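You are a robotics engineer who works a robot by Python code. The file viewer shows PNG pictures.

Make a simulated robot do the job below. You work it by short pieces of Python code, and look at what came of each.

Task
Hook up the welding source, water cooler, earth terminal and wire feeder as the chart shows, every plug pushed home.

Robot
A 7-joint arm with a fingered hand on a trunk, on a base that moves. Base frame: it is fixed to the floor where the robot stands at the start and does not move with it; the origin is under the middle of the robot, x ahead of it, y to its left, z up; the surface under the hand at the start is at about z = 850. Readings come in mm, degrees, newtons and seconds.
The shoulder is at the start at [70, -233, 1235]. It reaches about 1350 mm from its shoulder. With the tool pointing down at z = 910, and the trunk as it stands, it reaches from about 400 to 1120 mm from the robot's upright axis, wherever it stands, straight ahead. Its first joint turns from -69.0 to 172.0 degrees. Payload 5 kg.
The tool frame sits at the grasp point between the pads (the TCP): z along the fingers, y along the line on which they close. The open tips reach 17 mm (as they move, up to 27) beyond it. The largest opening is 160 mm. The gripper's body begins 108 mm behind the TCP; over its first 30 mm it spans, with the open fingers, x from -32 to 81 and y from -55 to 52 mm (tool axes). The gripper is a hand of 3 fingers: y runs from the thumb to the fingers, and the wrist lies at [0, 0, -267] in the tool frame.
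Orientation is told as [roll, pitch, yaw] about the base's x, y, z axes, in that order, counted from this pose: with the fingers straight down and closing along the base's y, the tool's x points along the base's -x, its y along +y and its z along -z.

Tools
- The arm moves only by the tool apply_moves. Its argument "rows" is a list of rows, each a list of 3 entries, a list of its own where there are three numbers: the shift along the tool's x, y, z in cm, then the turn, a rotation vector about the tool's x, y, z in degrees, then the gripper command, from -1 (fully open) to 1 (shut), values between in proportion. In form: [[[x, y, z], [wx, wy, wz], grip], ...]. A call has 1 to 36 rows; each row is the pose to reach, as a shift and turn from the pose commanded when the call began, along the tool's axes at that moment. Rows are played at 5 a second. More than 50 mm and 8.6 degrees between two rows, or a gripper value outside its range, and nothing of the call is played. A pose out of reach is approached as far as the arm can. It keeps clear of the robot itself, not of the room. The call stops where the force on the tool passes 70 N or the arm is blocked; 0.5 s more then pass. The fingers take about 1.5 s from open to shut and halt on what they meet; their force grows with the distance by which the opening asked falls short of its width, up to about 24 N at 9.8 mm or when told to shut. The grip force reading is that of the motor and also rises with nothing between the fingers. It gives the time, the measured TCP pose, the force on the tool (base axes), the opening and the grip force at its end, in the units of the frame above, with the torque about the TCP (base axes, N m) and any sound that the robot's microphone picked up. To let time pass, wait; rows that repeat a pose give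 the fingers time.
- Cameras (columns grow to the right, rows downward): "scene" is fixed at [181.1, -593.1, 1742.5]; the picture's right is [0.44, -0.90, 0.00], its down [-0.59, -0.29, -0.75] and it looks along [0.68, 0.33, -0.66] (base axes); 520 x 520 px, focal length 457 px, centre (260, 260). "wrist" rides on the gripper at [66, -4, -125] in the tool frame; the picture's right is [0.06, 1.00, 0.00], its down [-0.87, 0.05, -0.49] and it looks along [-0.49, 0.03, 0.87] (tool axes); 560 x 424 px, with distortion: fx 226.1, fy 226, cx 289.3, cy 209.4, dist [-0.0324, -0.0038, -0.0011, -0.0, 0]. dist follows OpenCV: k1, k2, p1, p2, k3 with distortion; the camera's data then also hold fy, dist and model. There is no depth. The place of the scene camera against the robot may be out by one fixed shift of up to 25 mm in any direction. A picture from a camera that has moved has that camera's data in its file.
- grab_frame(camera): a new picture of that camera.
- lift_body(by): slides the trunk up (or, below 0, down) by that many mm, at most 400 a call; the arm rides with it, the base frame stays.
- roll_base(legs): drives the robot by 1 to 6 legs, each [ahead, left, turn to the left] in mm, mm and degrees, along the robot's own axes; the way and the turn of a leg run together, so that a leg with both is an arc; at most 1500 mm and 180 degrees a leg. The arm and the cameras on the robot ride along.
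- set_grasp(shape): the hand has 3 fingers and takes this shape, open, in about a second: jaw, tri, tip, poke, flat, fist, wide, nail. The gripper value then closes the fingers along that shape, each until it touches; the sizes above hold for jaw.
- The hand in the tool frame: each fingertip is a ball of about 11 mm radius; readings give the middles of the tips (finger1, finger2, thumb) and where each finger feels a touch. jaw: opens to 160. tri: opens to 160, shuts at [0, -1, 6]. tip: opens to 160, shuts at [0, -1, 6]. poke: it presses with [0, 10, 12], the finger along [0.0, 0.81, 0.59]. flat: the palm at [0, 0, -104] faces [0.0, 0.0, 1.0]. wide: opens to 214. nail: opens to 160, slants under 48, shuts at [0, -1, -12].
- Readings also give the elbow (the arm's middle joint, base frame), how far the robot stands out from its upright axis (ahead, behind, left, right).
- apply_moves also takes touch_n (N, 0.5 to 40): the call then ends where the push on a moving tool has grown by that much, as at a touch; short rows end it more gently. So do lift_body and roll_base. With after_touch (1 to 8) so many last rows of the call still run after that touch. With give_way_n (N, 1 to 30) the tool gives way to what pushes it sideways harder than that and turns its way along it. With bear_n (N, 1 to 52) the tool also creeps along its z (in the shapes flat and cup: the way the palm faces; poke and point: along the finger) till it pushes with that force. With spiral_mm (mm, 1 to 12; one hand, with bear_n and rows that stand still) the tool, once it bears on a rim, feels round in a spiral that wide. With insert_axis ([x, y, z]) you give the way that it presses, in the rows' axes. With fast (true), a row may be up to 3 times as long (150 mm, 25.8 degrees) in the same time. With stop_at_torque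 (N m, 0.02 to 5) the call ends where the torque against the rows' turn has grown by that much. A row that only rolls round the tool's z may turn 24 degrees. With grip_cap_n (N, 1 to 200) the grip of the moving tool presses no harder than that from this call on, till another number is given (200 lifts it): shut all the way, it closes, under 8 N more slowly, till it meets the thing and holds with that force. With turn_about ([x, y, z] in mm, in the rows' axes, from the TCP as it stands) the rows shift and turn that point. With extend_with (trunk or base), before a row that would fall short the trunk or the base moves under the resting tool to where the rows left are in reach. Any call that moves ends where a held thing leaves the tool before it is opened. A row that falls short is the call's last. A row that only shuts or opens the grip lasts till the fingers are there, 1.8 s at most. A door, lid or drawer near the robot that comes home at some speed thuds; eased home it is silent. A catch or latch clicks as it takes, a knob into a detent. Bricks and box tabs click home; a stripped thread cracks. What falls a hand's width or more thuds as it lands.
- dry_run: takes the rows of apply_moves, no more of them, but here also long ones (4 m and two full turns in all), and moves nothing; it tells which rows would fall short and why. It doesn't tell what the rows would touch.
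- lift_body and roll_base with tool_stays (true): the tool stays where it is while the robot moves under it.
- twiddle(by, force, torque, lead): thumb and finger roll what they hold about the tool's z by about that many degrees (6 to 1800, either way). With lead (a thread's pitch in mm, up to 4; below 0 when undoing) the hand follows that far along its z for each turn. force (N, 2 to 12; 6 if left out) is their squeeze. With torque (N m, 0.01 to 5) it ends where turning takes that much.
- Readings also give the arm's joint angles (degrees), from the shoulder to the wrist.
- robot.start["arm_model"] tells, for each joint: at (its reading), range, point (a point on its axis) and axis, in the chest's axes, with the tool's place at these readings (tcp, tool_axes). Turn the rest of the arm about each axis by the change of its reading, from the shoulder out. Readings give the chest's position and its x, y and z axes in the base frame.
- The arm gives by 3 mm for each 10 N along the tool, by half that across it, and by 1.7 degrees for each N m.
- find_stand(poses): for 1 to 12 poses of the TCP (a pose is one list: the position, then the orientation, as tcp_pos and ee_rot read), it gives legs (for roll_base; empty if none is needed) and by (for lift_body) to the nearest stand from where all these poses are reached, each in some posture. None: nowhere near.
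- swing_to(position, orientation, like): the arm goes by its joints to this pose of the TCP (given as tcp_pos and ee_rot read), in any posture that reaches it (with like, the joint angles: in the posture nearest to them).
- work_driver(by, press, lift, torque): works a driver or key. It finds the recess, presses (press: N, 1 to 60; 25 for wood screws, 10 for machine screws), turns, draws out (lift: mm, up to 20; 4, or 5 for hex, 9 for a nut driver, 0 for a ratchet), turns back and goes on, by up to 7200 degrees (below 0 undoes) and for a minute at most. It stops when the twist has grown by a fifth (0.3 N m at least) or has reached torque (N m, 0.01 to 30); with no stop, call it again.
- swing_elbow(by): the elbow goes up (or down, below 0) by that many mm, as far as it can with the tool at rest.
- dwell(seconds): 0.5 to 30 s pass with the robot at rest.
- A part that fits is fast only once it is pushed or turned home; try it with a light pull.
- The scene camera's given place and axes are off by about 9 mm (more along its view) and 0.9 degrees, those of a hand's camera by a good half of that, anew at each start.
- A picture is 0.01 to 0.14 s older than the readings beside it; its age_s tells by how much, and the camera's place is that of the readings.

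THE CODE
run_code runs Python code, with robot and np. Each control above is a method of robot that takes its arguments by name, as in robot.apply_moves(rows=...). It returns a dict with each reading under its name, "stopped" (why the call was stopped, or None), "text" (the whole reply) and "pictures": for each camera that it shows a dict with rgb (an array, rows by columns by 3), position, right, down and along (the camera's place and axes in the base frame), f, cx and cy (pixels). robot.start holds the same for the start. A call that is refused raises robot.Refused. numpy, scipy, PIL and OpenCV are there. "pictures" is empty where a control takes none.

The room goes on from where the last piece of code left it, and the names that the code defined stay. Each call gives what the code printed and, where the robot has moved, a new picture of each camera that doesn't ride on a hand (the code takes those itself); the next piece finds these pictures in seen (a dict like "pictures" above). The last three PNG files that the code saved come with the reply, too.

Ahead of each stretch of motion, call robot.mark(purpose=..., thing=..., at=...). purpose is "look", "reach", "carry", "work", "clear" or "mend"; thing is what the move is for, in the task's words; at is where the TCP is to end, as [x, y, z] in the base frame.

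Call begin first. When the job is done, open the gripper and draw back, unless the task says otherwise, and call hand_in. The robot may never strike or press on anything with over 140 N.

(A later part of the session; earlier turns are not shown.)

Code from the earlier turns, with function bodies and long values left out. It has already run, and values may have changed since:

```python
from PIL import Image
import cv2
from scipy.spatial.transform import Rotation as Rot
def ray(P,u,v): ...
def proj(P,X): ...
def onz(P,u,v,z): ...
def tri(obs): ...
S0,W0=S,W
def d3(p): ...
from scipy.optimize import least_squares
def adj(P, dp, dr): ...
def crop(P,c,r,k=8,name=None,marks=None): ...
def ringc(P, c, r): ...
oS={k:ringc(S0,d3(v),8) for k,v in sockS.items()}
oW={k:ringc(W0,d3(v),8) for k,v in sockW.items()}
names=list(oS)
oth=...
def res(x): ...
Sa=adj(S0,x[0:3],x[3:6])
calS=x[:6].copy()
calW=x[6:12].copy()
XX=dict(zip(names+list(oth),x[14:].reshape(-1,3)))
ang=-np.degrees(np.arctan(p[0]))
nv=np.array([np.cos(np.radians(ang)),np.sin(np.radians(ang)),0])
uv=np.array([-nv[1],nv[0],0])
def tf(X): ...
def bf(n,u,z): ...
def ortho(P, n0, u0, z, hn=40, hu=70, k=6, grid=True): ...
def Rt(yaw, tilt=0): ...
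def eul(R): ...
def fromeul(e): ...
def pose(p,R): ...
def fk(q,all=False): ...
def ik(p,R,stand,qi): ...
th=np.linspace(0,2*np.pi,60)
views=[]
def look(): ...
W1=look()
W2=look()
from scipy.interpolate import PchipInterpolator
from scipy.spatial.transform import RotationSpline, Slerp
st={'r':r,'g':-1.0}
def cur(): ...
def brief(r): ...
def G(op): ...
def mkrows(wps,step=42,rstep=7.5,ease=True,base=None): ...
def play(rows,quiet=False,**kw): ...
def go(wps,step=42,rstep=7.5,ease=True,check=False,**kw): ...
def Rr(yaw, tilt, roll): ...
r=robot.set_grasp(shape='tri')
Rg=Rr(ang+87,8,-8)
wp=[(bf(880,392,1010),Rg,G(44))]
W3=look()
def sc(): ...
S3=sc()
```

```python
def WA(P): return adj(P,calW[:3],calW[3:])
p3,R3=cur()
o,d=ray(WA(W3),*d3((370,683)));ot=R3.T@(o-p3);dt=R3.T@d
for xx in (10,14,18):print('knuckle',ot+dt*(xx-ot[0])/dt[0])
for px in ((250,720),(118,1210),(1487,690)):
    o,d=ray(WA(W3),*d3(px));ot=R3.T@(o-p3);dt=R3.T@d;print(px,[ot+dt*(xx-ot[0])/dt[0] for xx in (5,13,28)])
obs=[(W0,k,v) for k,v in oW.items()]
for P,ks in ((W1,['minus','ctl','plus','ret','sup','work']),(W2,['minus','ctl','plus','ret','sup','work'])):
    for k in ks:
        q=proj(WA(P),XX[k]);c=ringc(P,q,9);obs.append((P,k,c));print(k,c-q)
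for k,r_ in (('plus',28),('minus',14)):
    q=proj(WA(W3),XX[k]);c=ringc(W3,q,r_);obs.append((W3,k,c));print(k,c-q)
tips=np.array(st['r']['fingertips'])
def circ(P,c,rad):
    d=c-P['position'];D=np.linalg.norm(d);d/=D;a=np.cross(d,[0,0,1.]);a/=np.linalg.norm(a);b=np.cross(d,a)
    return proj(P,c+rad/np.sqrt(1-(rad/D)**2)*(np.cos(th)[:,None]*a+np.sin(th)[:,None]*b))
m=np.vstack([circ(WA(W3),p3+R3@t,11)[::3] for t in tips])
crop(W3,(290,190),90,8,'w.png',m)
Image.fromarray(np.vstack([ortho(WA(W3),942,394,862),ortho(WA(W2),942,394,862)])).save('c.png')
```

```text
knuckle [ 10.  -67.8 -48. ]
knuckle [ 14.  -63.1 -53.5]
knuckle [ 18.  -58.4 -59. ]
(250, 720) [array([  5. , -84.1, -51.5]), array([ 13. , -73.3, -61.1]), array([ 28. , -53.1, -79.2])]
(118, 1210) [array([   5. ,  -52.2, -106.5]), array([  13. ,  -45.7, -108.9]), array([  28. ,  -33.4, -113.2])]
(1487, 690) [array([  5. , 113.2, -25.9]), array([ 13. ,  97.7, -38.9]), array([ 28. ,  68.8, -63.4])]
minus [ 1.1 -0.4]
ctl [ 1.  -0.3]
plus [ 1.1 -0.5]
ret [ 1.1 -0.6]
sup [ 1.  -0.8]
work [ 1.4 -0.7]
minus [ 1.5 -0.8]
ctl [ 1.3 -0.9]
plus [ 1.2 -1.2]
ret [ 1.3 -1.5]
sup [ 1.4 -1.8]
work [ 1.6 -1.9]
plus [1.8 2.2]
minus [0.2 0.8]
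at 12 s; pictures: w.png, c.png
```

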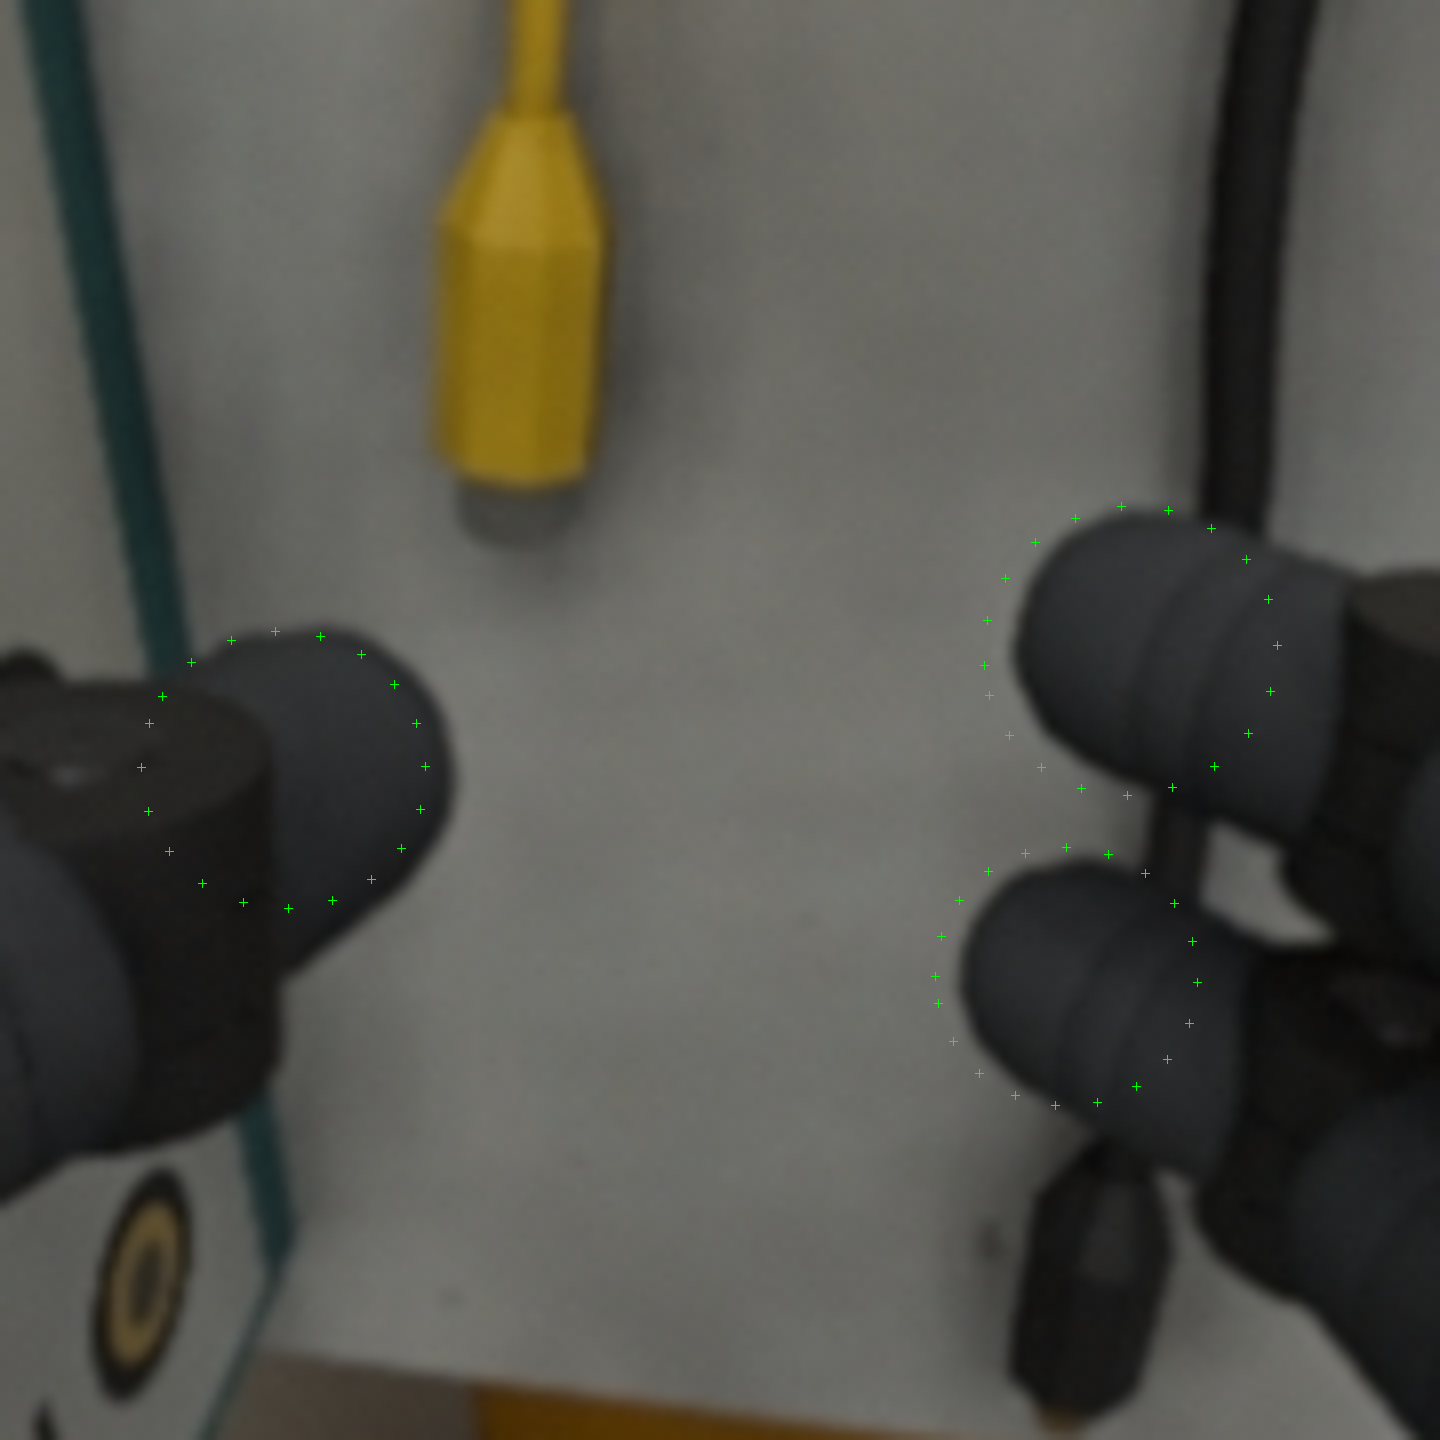

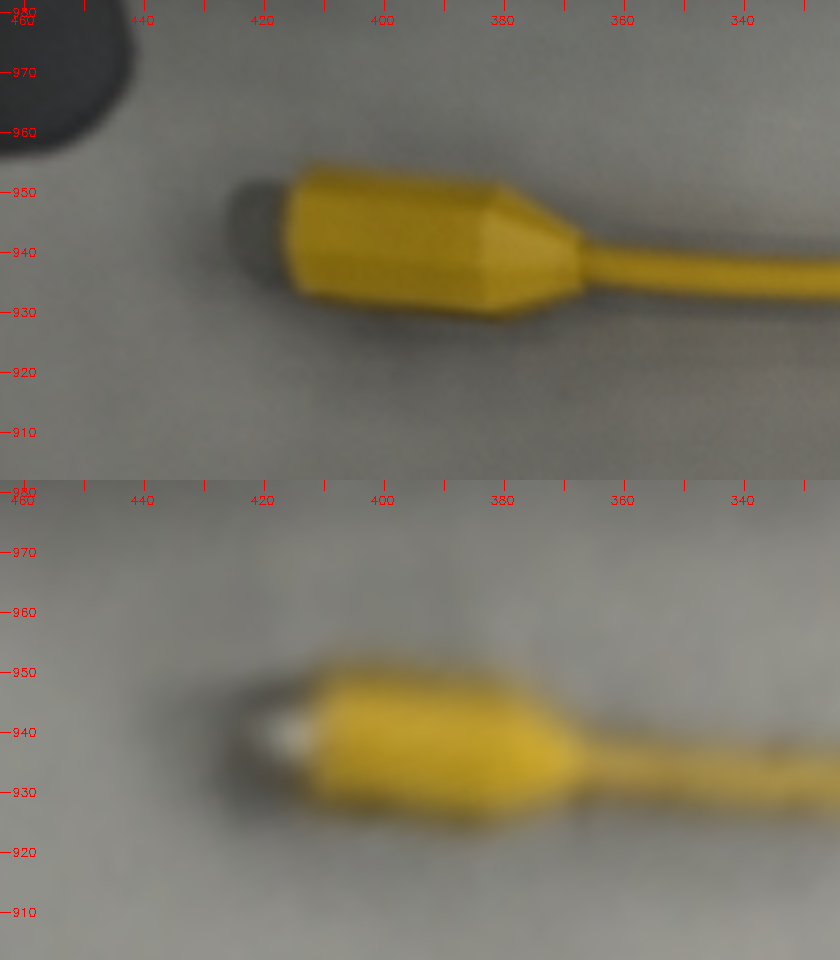

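```python
tipobs=[(W3,p3+R3@tips[i],(np.array(c)+.5)/8-.5+[200,100]) for i,c in ((2,(316,766)),(0,(1153,650)),(1,(1084,981)))]
def BA():
    global calS,calW,Sa
    Ps=[]
    for P,k,c in obs:
        if not any(P is Q for Q in Ps):Ps.append(P)
    nP=len(Ps);ix=lambda P:[P is Q for Q in Ps].index(True)
    keys=names+list(oth)
    def res(x):
        cS,cW=x[:6],x[6:12];zs,zt,n0,sl=x[12:16];dv=x[16:16+6*nP].reshape(-1,6);X=dict(zip(keys,x[16+6*nP:].reshape(-1,3)))
        Sa=adj(S0,cS[:3],cS[3:]);Ws=[adj(P,cW[:3]+dv[i,:3],cW[3:]+dv[i,3:]) for i,P in enumerate(Ps)]
        r=[cS[:3]/15,cS[3:]/.7,cW[:3]/3,cW[3:]/.4,[zt/st.get('ztsig',4)],dv[:,:3].ravel()/.6,dv[:,3:].ravel()/.12]
        for k in names:r+=[(proj(Sa,X[k])-oS[k])/.3,[(X[k][2]-zs)/.3,(X[k]@nv-n0-sl*(X[k]@uv))/.4]]
        for P,k,c in obs:r.append((proj(Ws[ix(P)],X[k])-c)/.4)
        for P,Y,c in tipobs:r.append((proj(adj(P,cW[:3],cW[3:]),Y)-c)/.7)
        for k,(a,b,z) in oth.items():
            r+=[(proj(Sa,X[k])-d3(a))/.8,(proj(Ws[0],X[k])-d3(b))/.8]
            if z:r.append([(X[k][2]-z-zt)/2])
        return np.concatenate(r)
    s=least_squares(res,np.r_[calS,calW,910,0,1000,0,np.zeros(6*nP),np.ravel([XX[k] for k in keys])]);x=s.x
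    calS,calW=x[:6],x[6:12];Sa=adj(S0,calS[:3],calS[3:]);XX.update(zip(keys,x[16+6*nP:].reshape(-1,3)))
    print('cost',round(s.cost,1),np.round(x[:16],3).tolist());print(np.round(x[16:16+6*nP].reshape(-1,6),2).tolist())
    for k in names:print(k,tf(XX[k]))
BA()
Image.fromarray(np.vstack([ortho(WA(W3),942,394,861),ortho(Sa,942,394,861)])).save('c.png')
print(tf(onz(WA(W3),*d3((590,65)),850)),tf(onz(WA(W3),*d3((710,772)),850)))
```

```text
cost 11.2 [-10.764, -0.322, -14.308, 0.827, 0.212, -0.103, -2.795, -0.233, 0.581, 0.242, 0.548, -0.525, 910.982, 1.458, 1002.749, -0.004]
[[0.14, -0.04, 0.12, 0.06, 0.09, 0.07], [0.04, 0.01, -0.07, 0.0, -0.02, 0.02], [-0.11, 0.26, 0.02, -0.09, -0.04, -0.11], [0.19, -0.15, -0.02, 0.04, 0.06, -0.03]]
minus [1000.6  538.1  911. ]
ctl [1000.9  442.4  911. ]
plus [1001.2  347.6  911. ]
ret [1001.8  222.2  911. ]
sup [1002.1  132.2  911. ]
work [1002.7   11.9  910.9]
fctl [1003.3 -123.3  911. ]
power [1003.7 -213.7  911. ]
wout [1004.1 -303.5  911. ]
win [1004.4 -393.6  911. ]
[1003.9  294.2  850. ] [1005.2  602.6  850. ]
at 12 s; pictures: c.png
```

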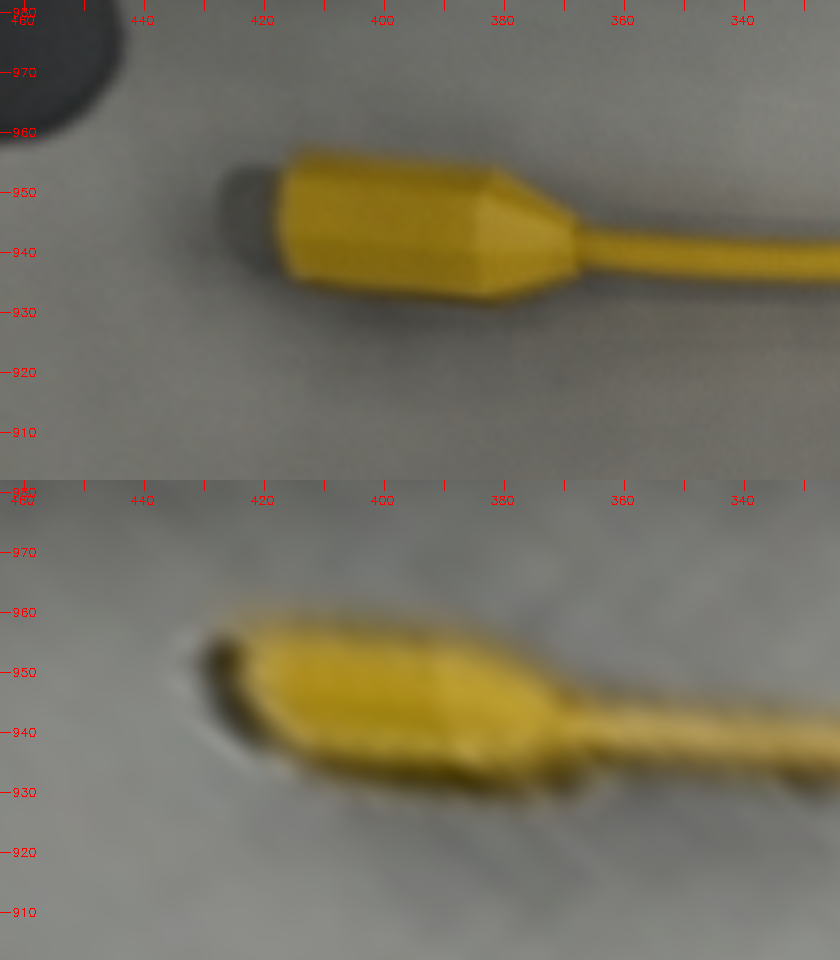

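```python
ZT=851.0;TILT=7;ZB=5.8
def dirv(yaw):return np.array([np.cos(np.radians(yaw)),np.sin(np.radians(yaw)),0])
def tcp_for(midp,R):return midp-R@[0,0,ZB]
def lowball(r=None):
    r=r or st['r'];p=np.array(r['tcp_pos']);R=fromeul(r['ee_rot']);return np.array([tf(p+R@t) for t in np.array(r['fingertips'])])
yaw=ang+85
Rg=Rr(yaw,TILT,-12)
h=11+32*np.sin(np.radians(12))+15*np.sin(np.radians(TILT))
m0=bf(935.8,387.2,ZT+h)
go([(tcp_for(m0+bf(-10,0,40),Rg),Rg),(tcp_for(m0+[0,0,9],Rg),Rg)],step=32)
print(lowball())
go([(tcp_for(m0+[0,0,-4],Rg),Rg)],step=2,ease=False,touch_n=2.5)
print(lowball())
W4=look();Image.fromarray(W4['rgb']).resize((1680,1272),Image.LANCZOS).save('w.png')
```

```text
t 12.9 nuz [933.9 387.8 884.8] rot [-12.0, -6.9, 71.6] F nuz [ 0.1  0.7 -0.5] T [-0.06, -0.01, 0.02] open 42.3 gf 0.0 stopped None
    fingertips: [[15.0, 32.0, 5.6], [-15.0, 32.0, 6.4], [0.7, -33.1, 5.6]]
    joint angles: [90.9, 21.5, -125.1, 97.3, -49.1, -15.9, 2.0]
    joints allow a turn about the tool's z of: [180.0, -180.0]
[[903.  376.1 871. ]
 [904.9 405.9 873.8]
 [967.3 385.  886.1]]
t 14.7 nuz [934.9 387.  877.5] rot [-12.1, -6.9, 71.6] F nuz [-1.5 -0.8  1.4] T [-0.03, 0.05, -0.02] open 42.3 gf 0.2 stopped stopped in row 6: the force on the tool changed by as much as was asked; the commanded pose now lies on the row's line, as far along as the tool got
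    fingertips: [[15.1, 30.5, 6.6], [-15.0, 32.0, 6.4], [0.7, -33.1, 5.6]]
    touch: [[21.2, 29.2, 19.2], -, [-1.6, -77.5, -50.3]]
    joint angles: [90.3, 21.4, -125.2, 96.5, -48.6, -16.0, 1.4]
    joints allow a turn about the tool's z of: [190.0, -180.0]
    stopped in row 6: the force on the tool changed by as much as was asked; the commanded pose now lies on the row's line, as far along as the tool got
[[905.8 375.2 862.9]
 [906.  405.2 866.4]
 [968.4 384.2 878.9]]
at 15 s; pictures: scene, w.png
```

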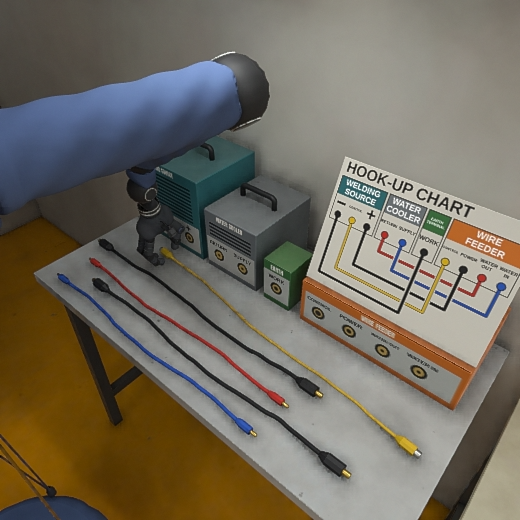

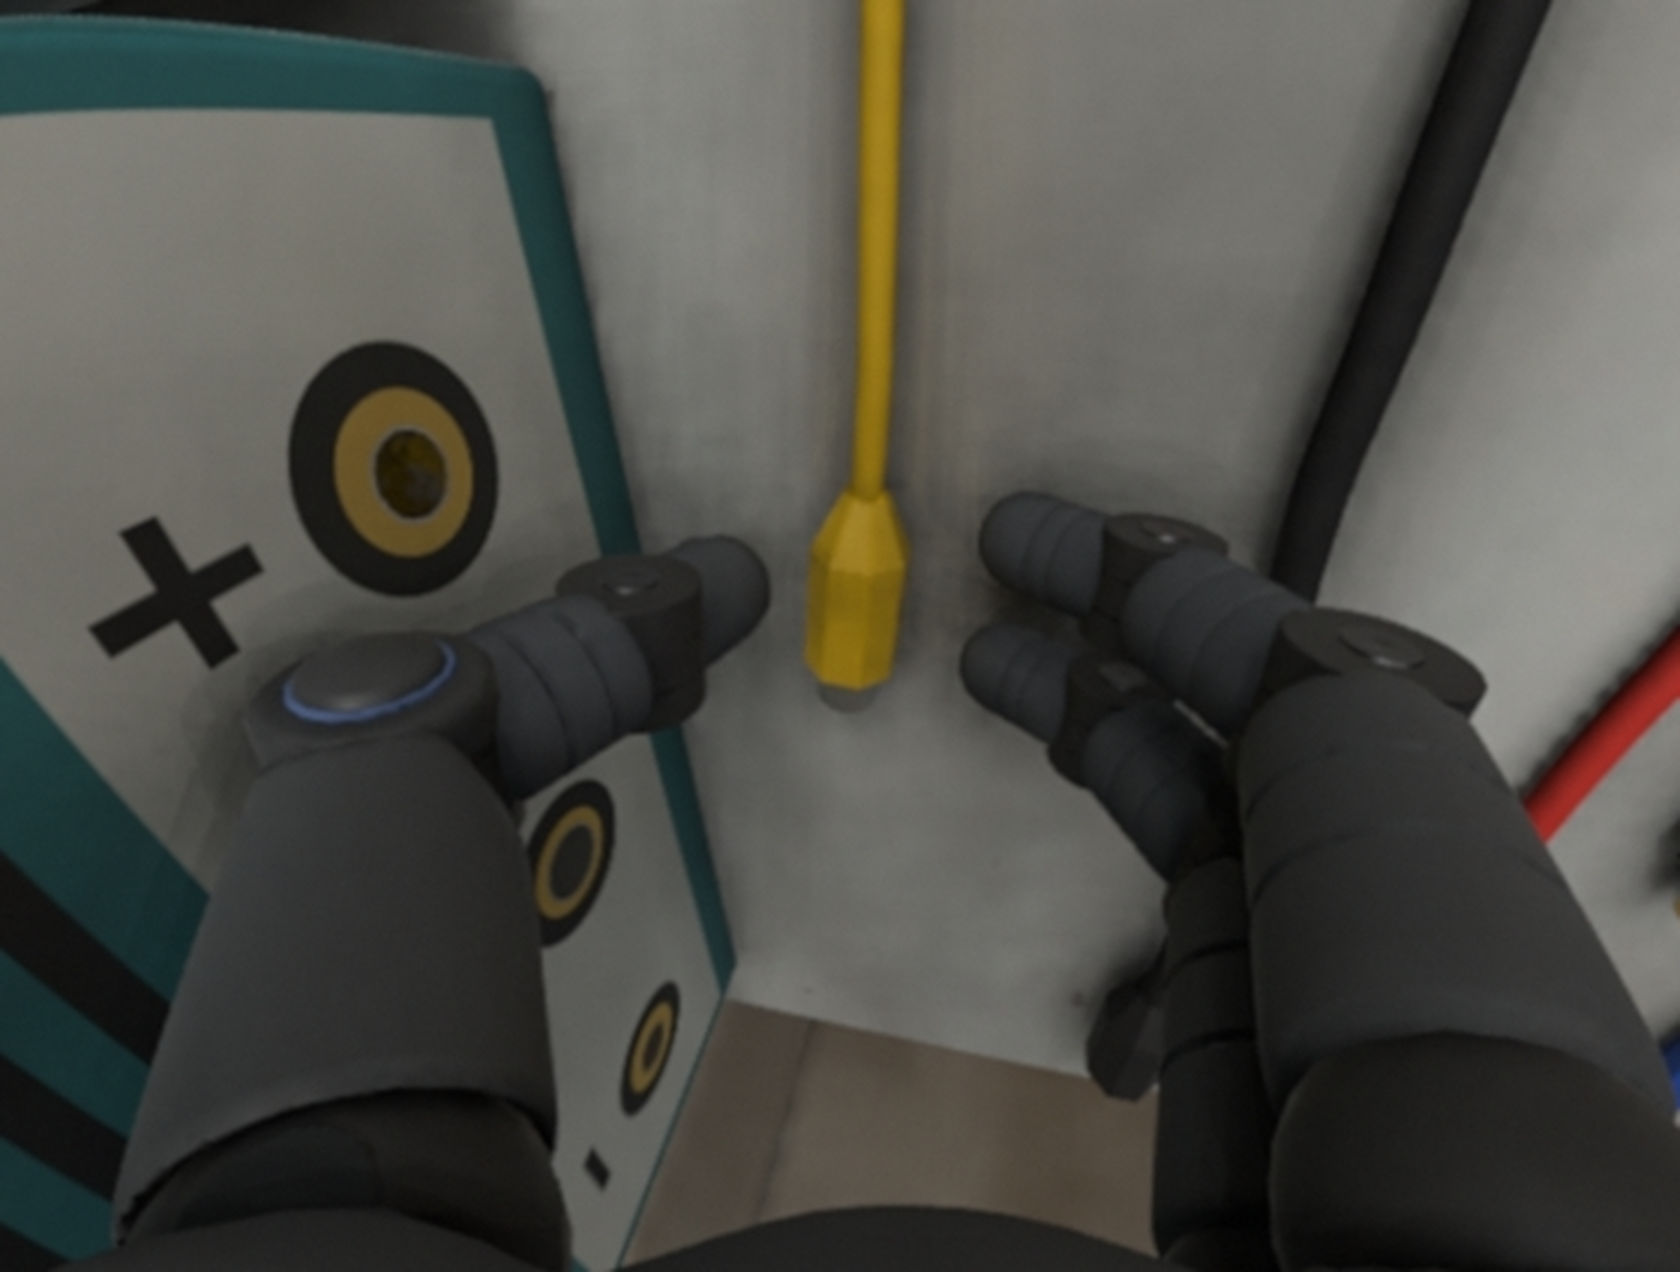

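```python
ZT=852.3
Rg=Rr(ang+87,TILT,-2)
def hmid(op,roll):return 11.5+(op/2+11)*np.sin(np.radians(abs(roll)))+15*np.sin(np.radians(TILT))
Rm=Rr(ang+86,TILT,-7)
rows=mkrows([(tcp_for(bf(928,387,ZT+hmid(42,7)+.5),Rm),Rm,G(42)),(tcp_for(bf(922,387,ZT+hmid(30,2)),Rg),Rg,G(30))],step=4,rstep=2.5,ease=False)
rows+=[[rows[-1][0],rows[-1][1],1.0]]*2
play(rows);print(lowball())
W5=look();crop(W5,(290,190),90,8,'w.png');
```

```text
t 17.3 nuz [921.8 386.6 872. ] rot [-2.1, -7.1, 72.1] F nuz [-0.6 -0.3  0.1] T [0.02, 0.01, -0.03] open 22.0 gf 0.0 stopped None
    mean force: [-0.28, -0.08, -0.06]
    fingertips: [[15.1, 14.3, 5.6], [-15.2, 23.7, 6.1], [-0.5, -25.9, 4.8]]
    joint angles: [89.4, 22.3, -123.5, 92.8, -49.3, -4.1, -2.8]
    joints allow a turn about the tool's z of: [190.0, -180.0]
[[907.  373.1 864.1]
 [899.1 403.7 867. ]
 [947.9 386.3 868.2]]
at 18 s; pictures: scene, w.png
```

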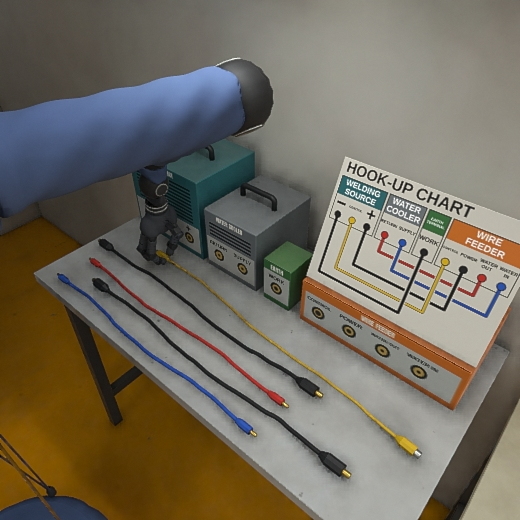

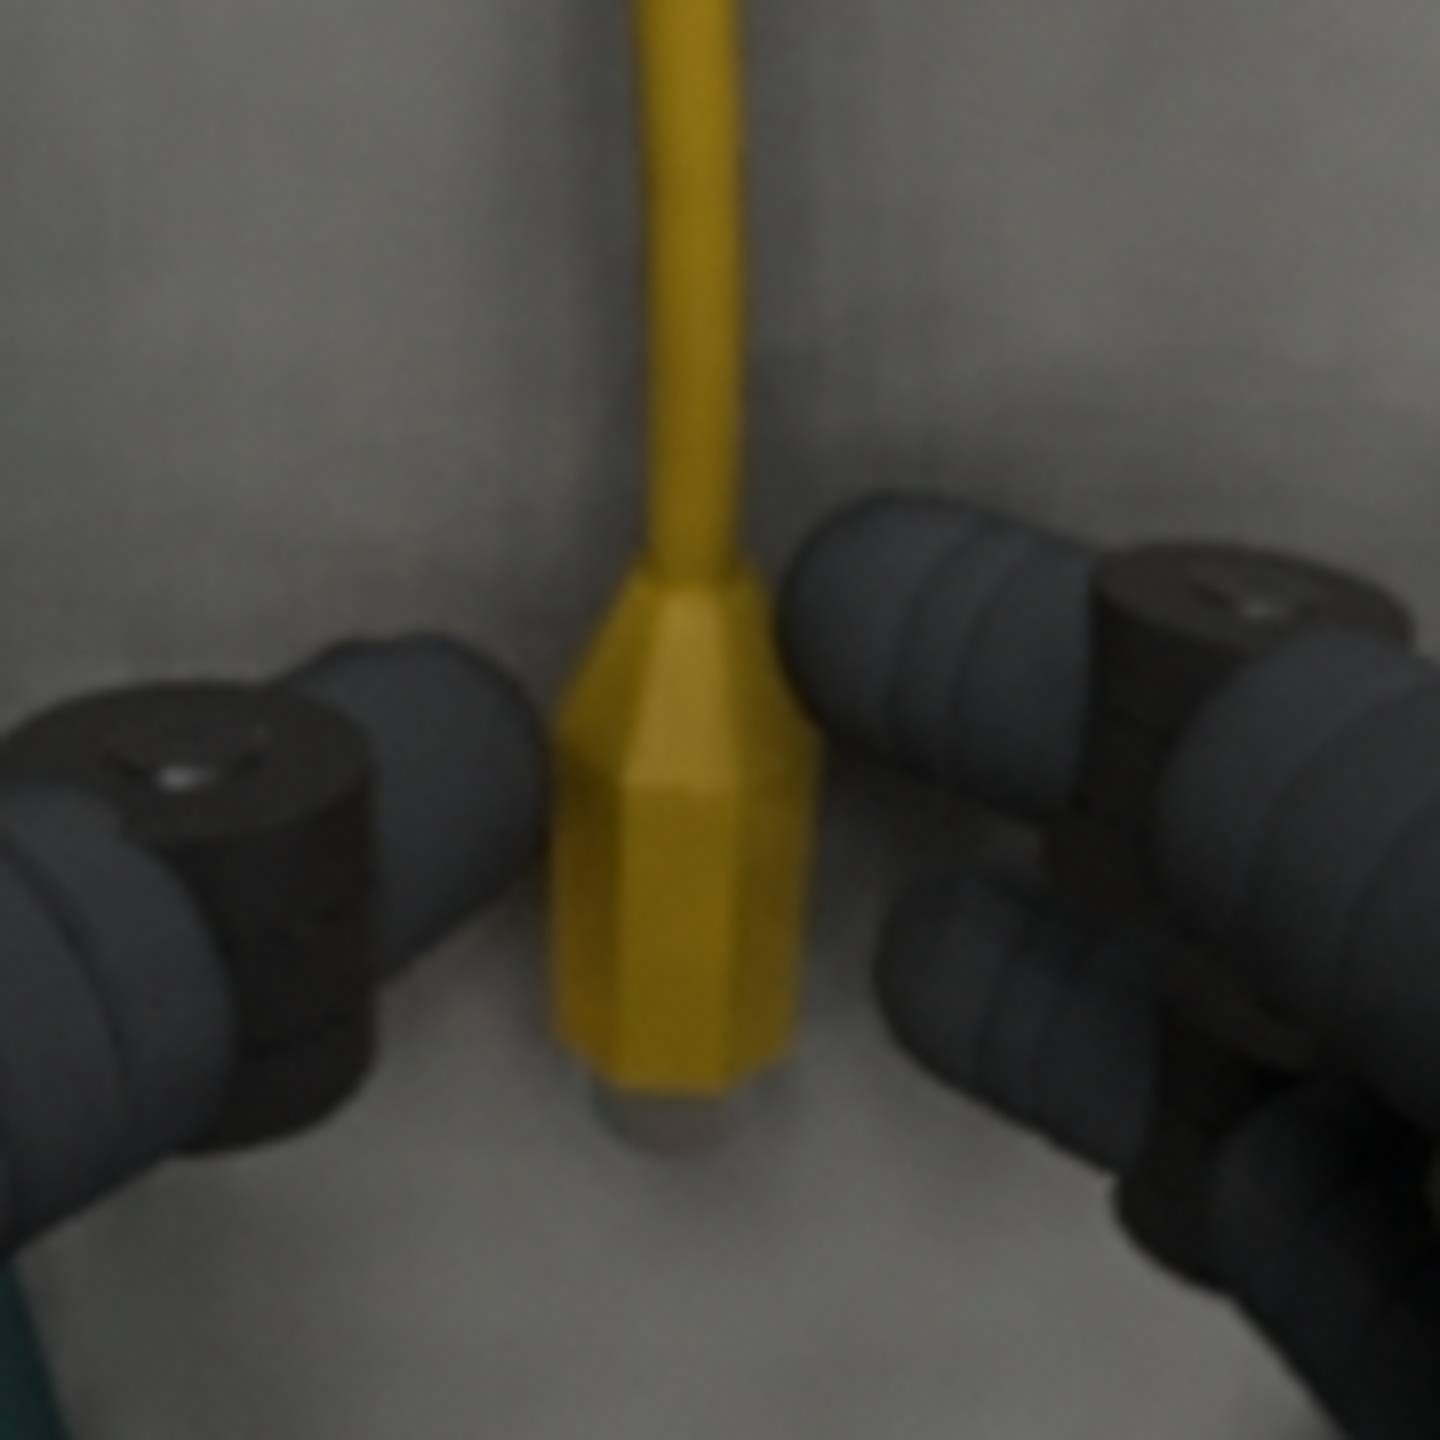

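```python
play([[[0,0,0],[0,0,0],1.0]]*3);print(lowball())
W5=look();crop(W5,(290,190),90,8,'w.png');
```

```text
t 18.7 nuz [921.7 386.5 872.4] rot [-2.1, -7.1, 72.1] F nuz [ 0.  -0.5  0.8] T [0.03, 0.0, -0.01] open 16.4 gf 16.9 stopped None
    mean force: [-0.13, -0.44, 0.47]
    fingertips: [[14.9, 11.8, 6.8], [-15.7, 16.6, 4.2], [-0.1, -20.5, 3.9]]
    touch: [[9.8, 5.9, 8.1], [-14.6, 10.0, 9.1], [1.9, -13.3, 7.2]]
    joint angles: [89.5, 22.3, -123.5, 92.9, -49.3, -4.1, -2.8]
    joints allow a turn about the tool's z of: [190.0, -180.0]
[[909.5 373.2 863.4]
 [906.1 403.4 869.6]
 [942.3 385.9 869.3]]
at 19 s; pictures: scene, w.png
```

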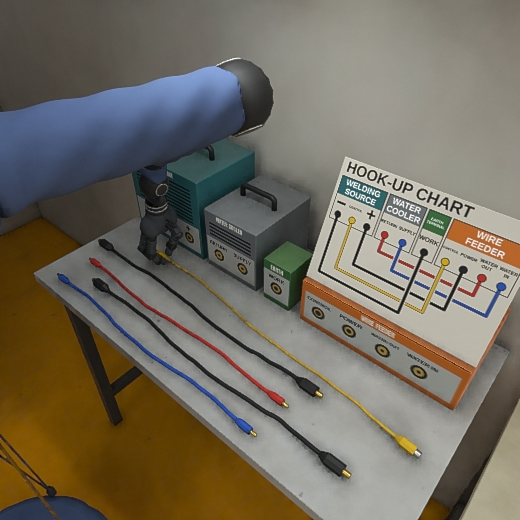

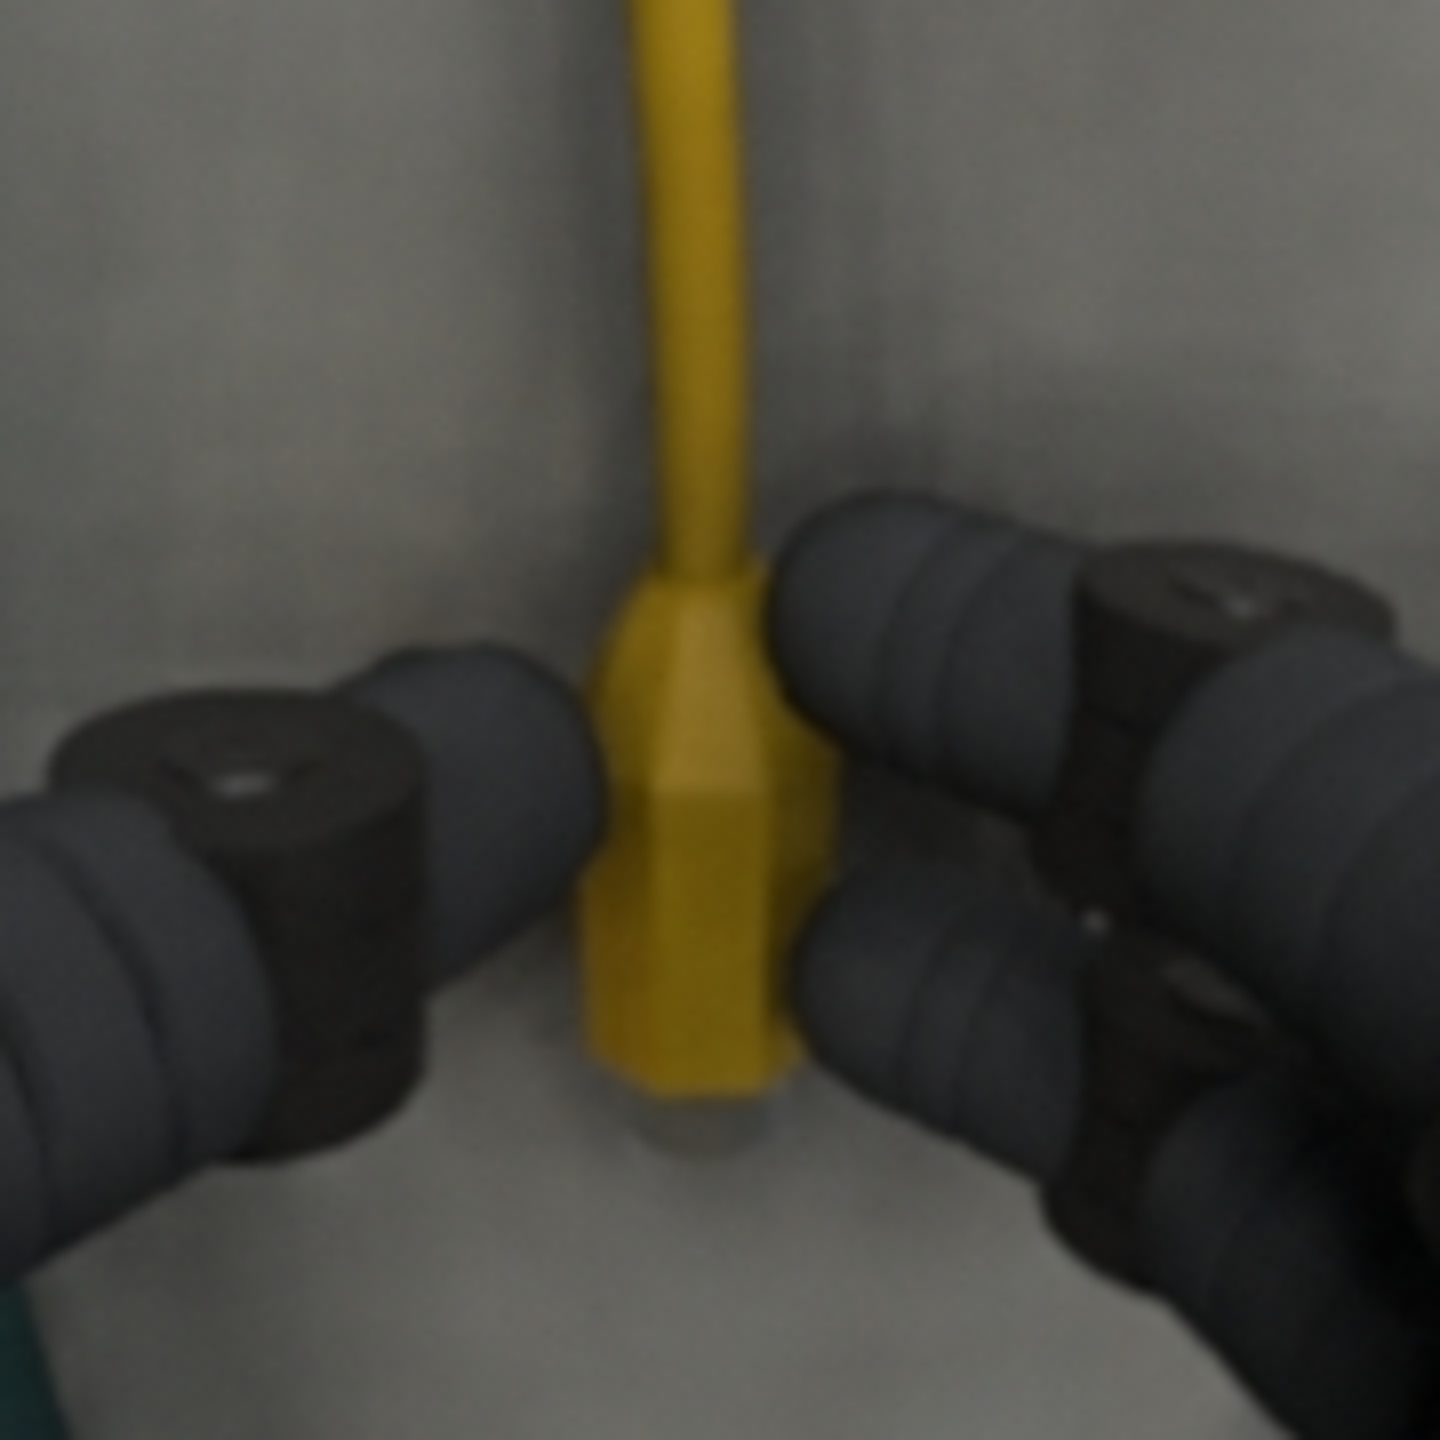

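```python
ZTAB=851.5
DIM={'y':dict(L=33,w=21,Lt=13,wt=8.5,Lp=12,dp=15),'k':dict(L=40,w=26,Lt=15,wt=12,Lp=17,dp=13),'r':dict(L=31,w=18,Lt=10,wt=10,Lp=16,dp=9)}
def plugR(yaw,pitch=0,roll=0): return Rot.from_euler('ZYX',[yaw,-pitch,roll],degrees=True).as_matrix()  # x = pin direction
def octa(x,w):
    a=np.radians(22.5+45*np.arange(8));rr=w/2/np.cos(np.radians(22.5));return np.stack([0*a+x,rr*np.cos(a),rr*np.sin(a)],1)
# vertex 0: left upper side, 1: top left, 2: top right, 3: right upper side (left = +y of plug)
def verts(D):return {'f':octa(0,D['w']),'b':octa(-D['L'],D['w']),'t':octa(-D['L']-D['Lt'],D['wt'])}
def overlay(P,F,Rp,D,c=None,r=60,k=10,name='w.png',gain=1.0,extra=None):
    if c is None:c=proj(P,F-Rp[:,0]*15)
    a=crop(P,c,r,k);a=(255*np.clip(a/255.*gain,0,1)**(0.7 if gain>1 else 1)).astype(np.uint8);raw=a.copy();x0,y0=int(c[0]-r),int(c[1]-r)
    px=lambda X:np.round((proj(P,X)-[x0,y0]+.5)*k-.5).astype(np.int32)
    V={n:px(F+v@Rp.T) for n,v in verts(D).items()}
    for n in V:cv2.polylines(a,[V[n][[7,0,1,2,3,4]]],False,(0,255,0),1)
    for i in (0,1,2,3):cv2.polylines(a,[np.array([V['f'][i],V['b'][i],V['t'][i]])],False,(0,255,0),1)
    cv2.polylines(a,[px(F+np.stack([0*th+D['Lp'],D['dp']/2*np.cos(th),D['dp']/2*np.sin(th)],1)@Rp.T)],True,(0,255,255),1)
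    if extra is not None:
        for e in extra:cv2.polylines(a,[px(e)],False,(255,0,255),1)
    if name:Image.fromarray(a).save(name)
    st['org']=(x0,y0,k);return a
def uncrop(p,org):return (np.array(p,float)+.5)/org[2]-.5+org[:2]
P5=WA(W5);org=(200,100,8)
pk=[('b',2,(652,795)),('b',1,(765,793)),('f',2,(655,1092)),('f',1,(762,1095)),('f',3,(588,1052)),('f',0,(802,1058)),('t',2,(693,590)),('t',1,(737,590))]
def f(x):
    D=dict(DIM['y'],L=x[4],w=x[5],Lt=x[6],wt=x[7]);V=verts(D);F=bf(x[0],x[1],ZTAB+x[5]/2);Rp=plugR(x[2],0,x[3])
    return np.concatenate([proj(P5,F+Rp@V[a][i])-uncrop(p,org) for a,i,p in pk])
s=least_squares(f,[922,414,ang+88,0,33,21,13,8]);print(s.x,s.fun);x=s.x
DIM['y'].update(L=x[4],w=x[5],Lt=x[6],wt=x[7]);F=bf(x[0],x[1],ZTAB+x[5]/2);Rp=plugR(x[2],0,x[3])
overlay(P5,F,Rp,DIM['y'])
p,R=cur();held={'F':R.T@(F-p),'R':R.T@Rp,'D':DIM['y']};print(held['F'],np.round(held['R'][:,0],3))
```

```text
[926.1 415.   74.5  -4.2  31.8  20.   14.5   8.1] [ 0.7 -0.2 -0.1  0.2  0.   0.6 -1.6  0.2  0.2  0.   1.1 -0.8 -0.2 -0.  -0.2  0. ]
[-27.2  -2.4  14.5] [-1.   0.   0.1]
at 19 s; pictures: w.png
```

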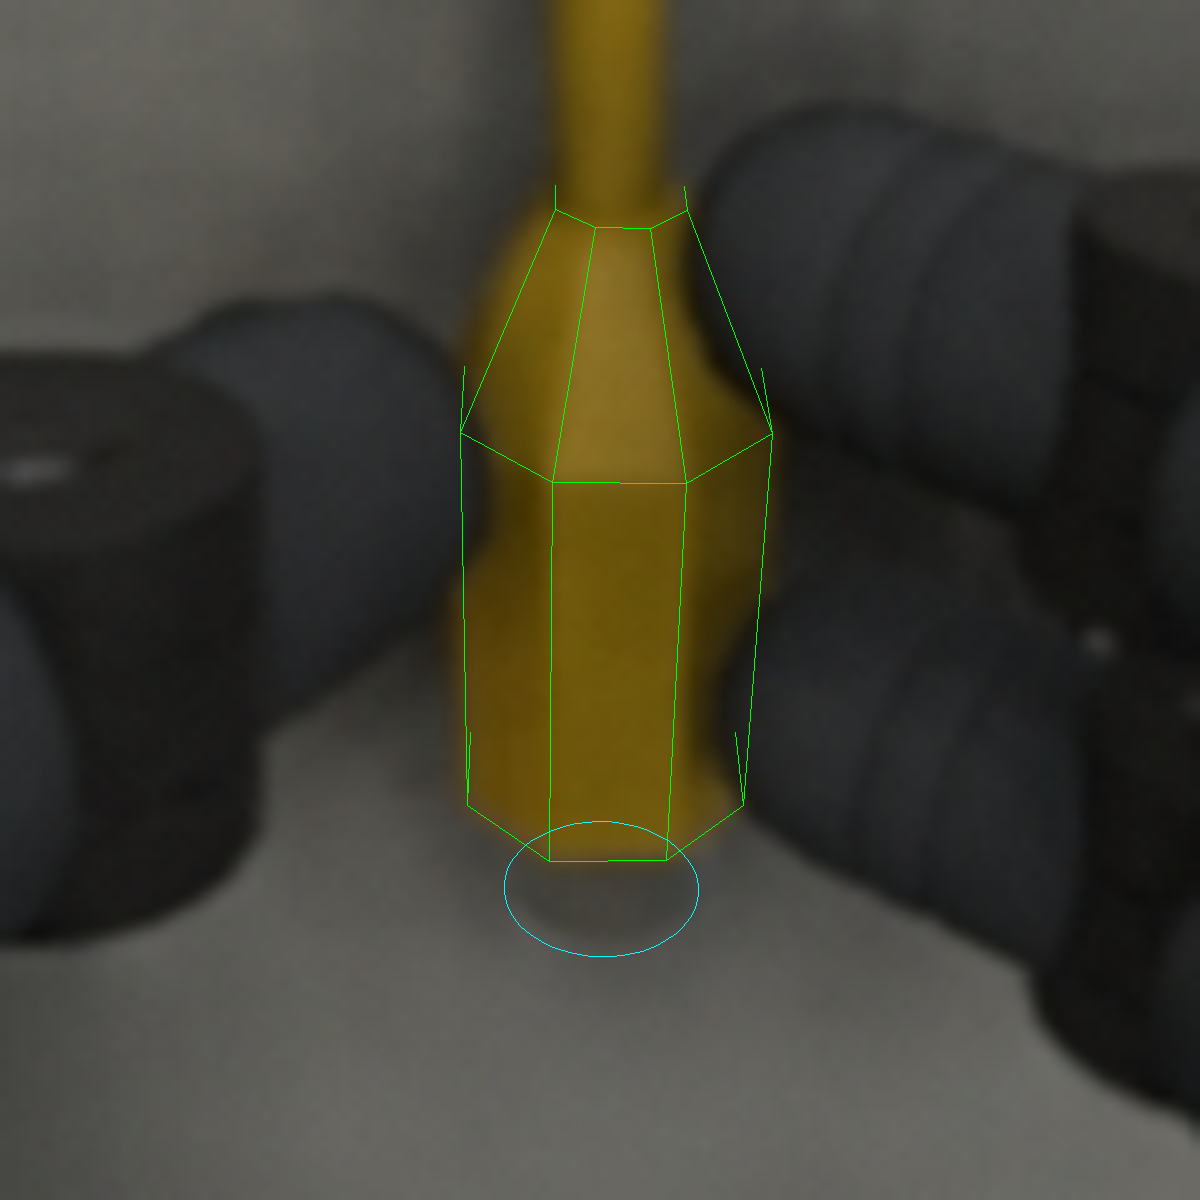

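```python
AX=ang+0.2;ax=dirv(AX)
def hand_for(Fw,axis=None,held_=None):
    h=held_ or held;axis=ax if axis is None else axis
    R=Rt(AX,TILT);a=R@h['R'][:,0]
    v=np.cross(a,axis);R=Rot.from_rotvec(v/np.linalg.norm(v)*np.arcsin(np.linalg.norm(v))).as_matrix()@R
    return Fw-R@h['F'],R
def heldw():
    p,R=cur();return p+R@held['F'],R@held['R']
def sockcirc(k,rad):return XX[k]+rad*(np.cos(th)[:,None]*np.array([-ax[1],ax[0],0])+np.sin(th)[:,None]*np.array([0,0,1.]))
def slerp(A,B,t):return Slerp([0,1],Rot.from_matrix([A,B]))(t).as_matrix()
pe,Re=hand_for(XX['ctl']-ax*(12+15));print(tf(pe),eul(Re))
p,R=cur()
robot.mark(purpose='carry',thing='yellow control lead, plug for the welding source CONTROL socket',at=hand_for(XX['ctl'])[0].round().tolist())
go([(p+bf(-3,0,22),R,1.0),(bf(918,420,918),slerp(R,Re,.5)),(pe,Re)],step=25)
W6=look();F,Rp=heldw();print(tf(F))
overlay(WA(W6),F,Rp,held['D'],r=70,k=9,extra=[sockcirc('ctl',8),sockcirc('ctl',19)]);
S6=sc();overlay(S6,F,Rp,held['D'],r=25,k=24,name='s.png',extra=[sockcirc('ctl',19)]);
```

```text
[945.3 445.9 922. ] [  0.   -7.  -17.5]
t 20.9 nuz [917.  418.4 918.8] rot [-1.1, -7.4, 30.3] F nuz [-0.9  0.5 -0.2] T [0.0, 0.01, 0.01] open 0.1 gf 0.1 stopped stopped in row 9: the held thing left the tool; the commanded pose is now the measured one
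    fingertips: [[15.1, 5.7, 6.1], [-14.8, 9.9, 6.0], [0.1, -12.4, 5.2]]
    joint angles: [88.4, 21.1, -115.2, 94.6, -59.8, -9.7, 41.8]
    joints allow a turn about the tool's z of: [140.0, -230.0]
    stopped in row 9: the held thing left the tool; the commanded pose is now the measured one
[939.2 437.  908. ]
at 21 s; pictures: scene, w.png, s.png
```

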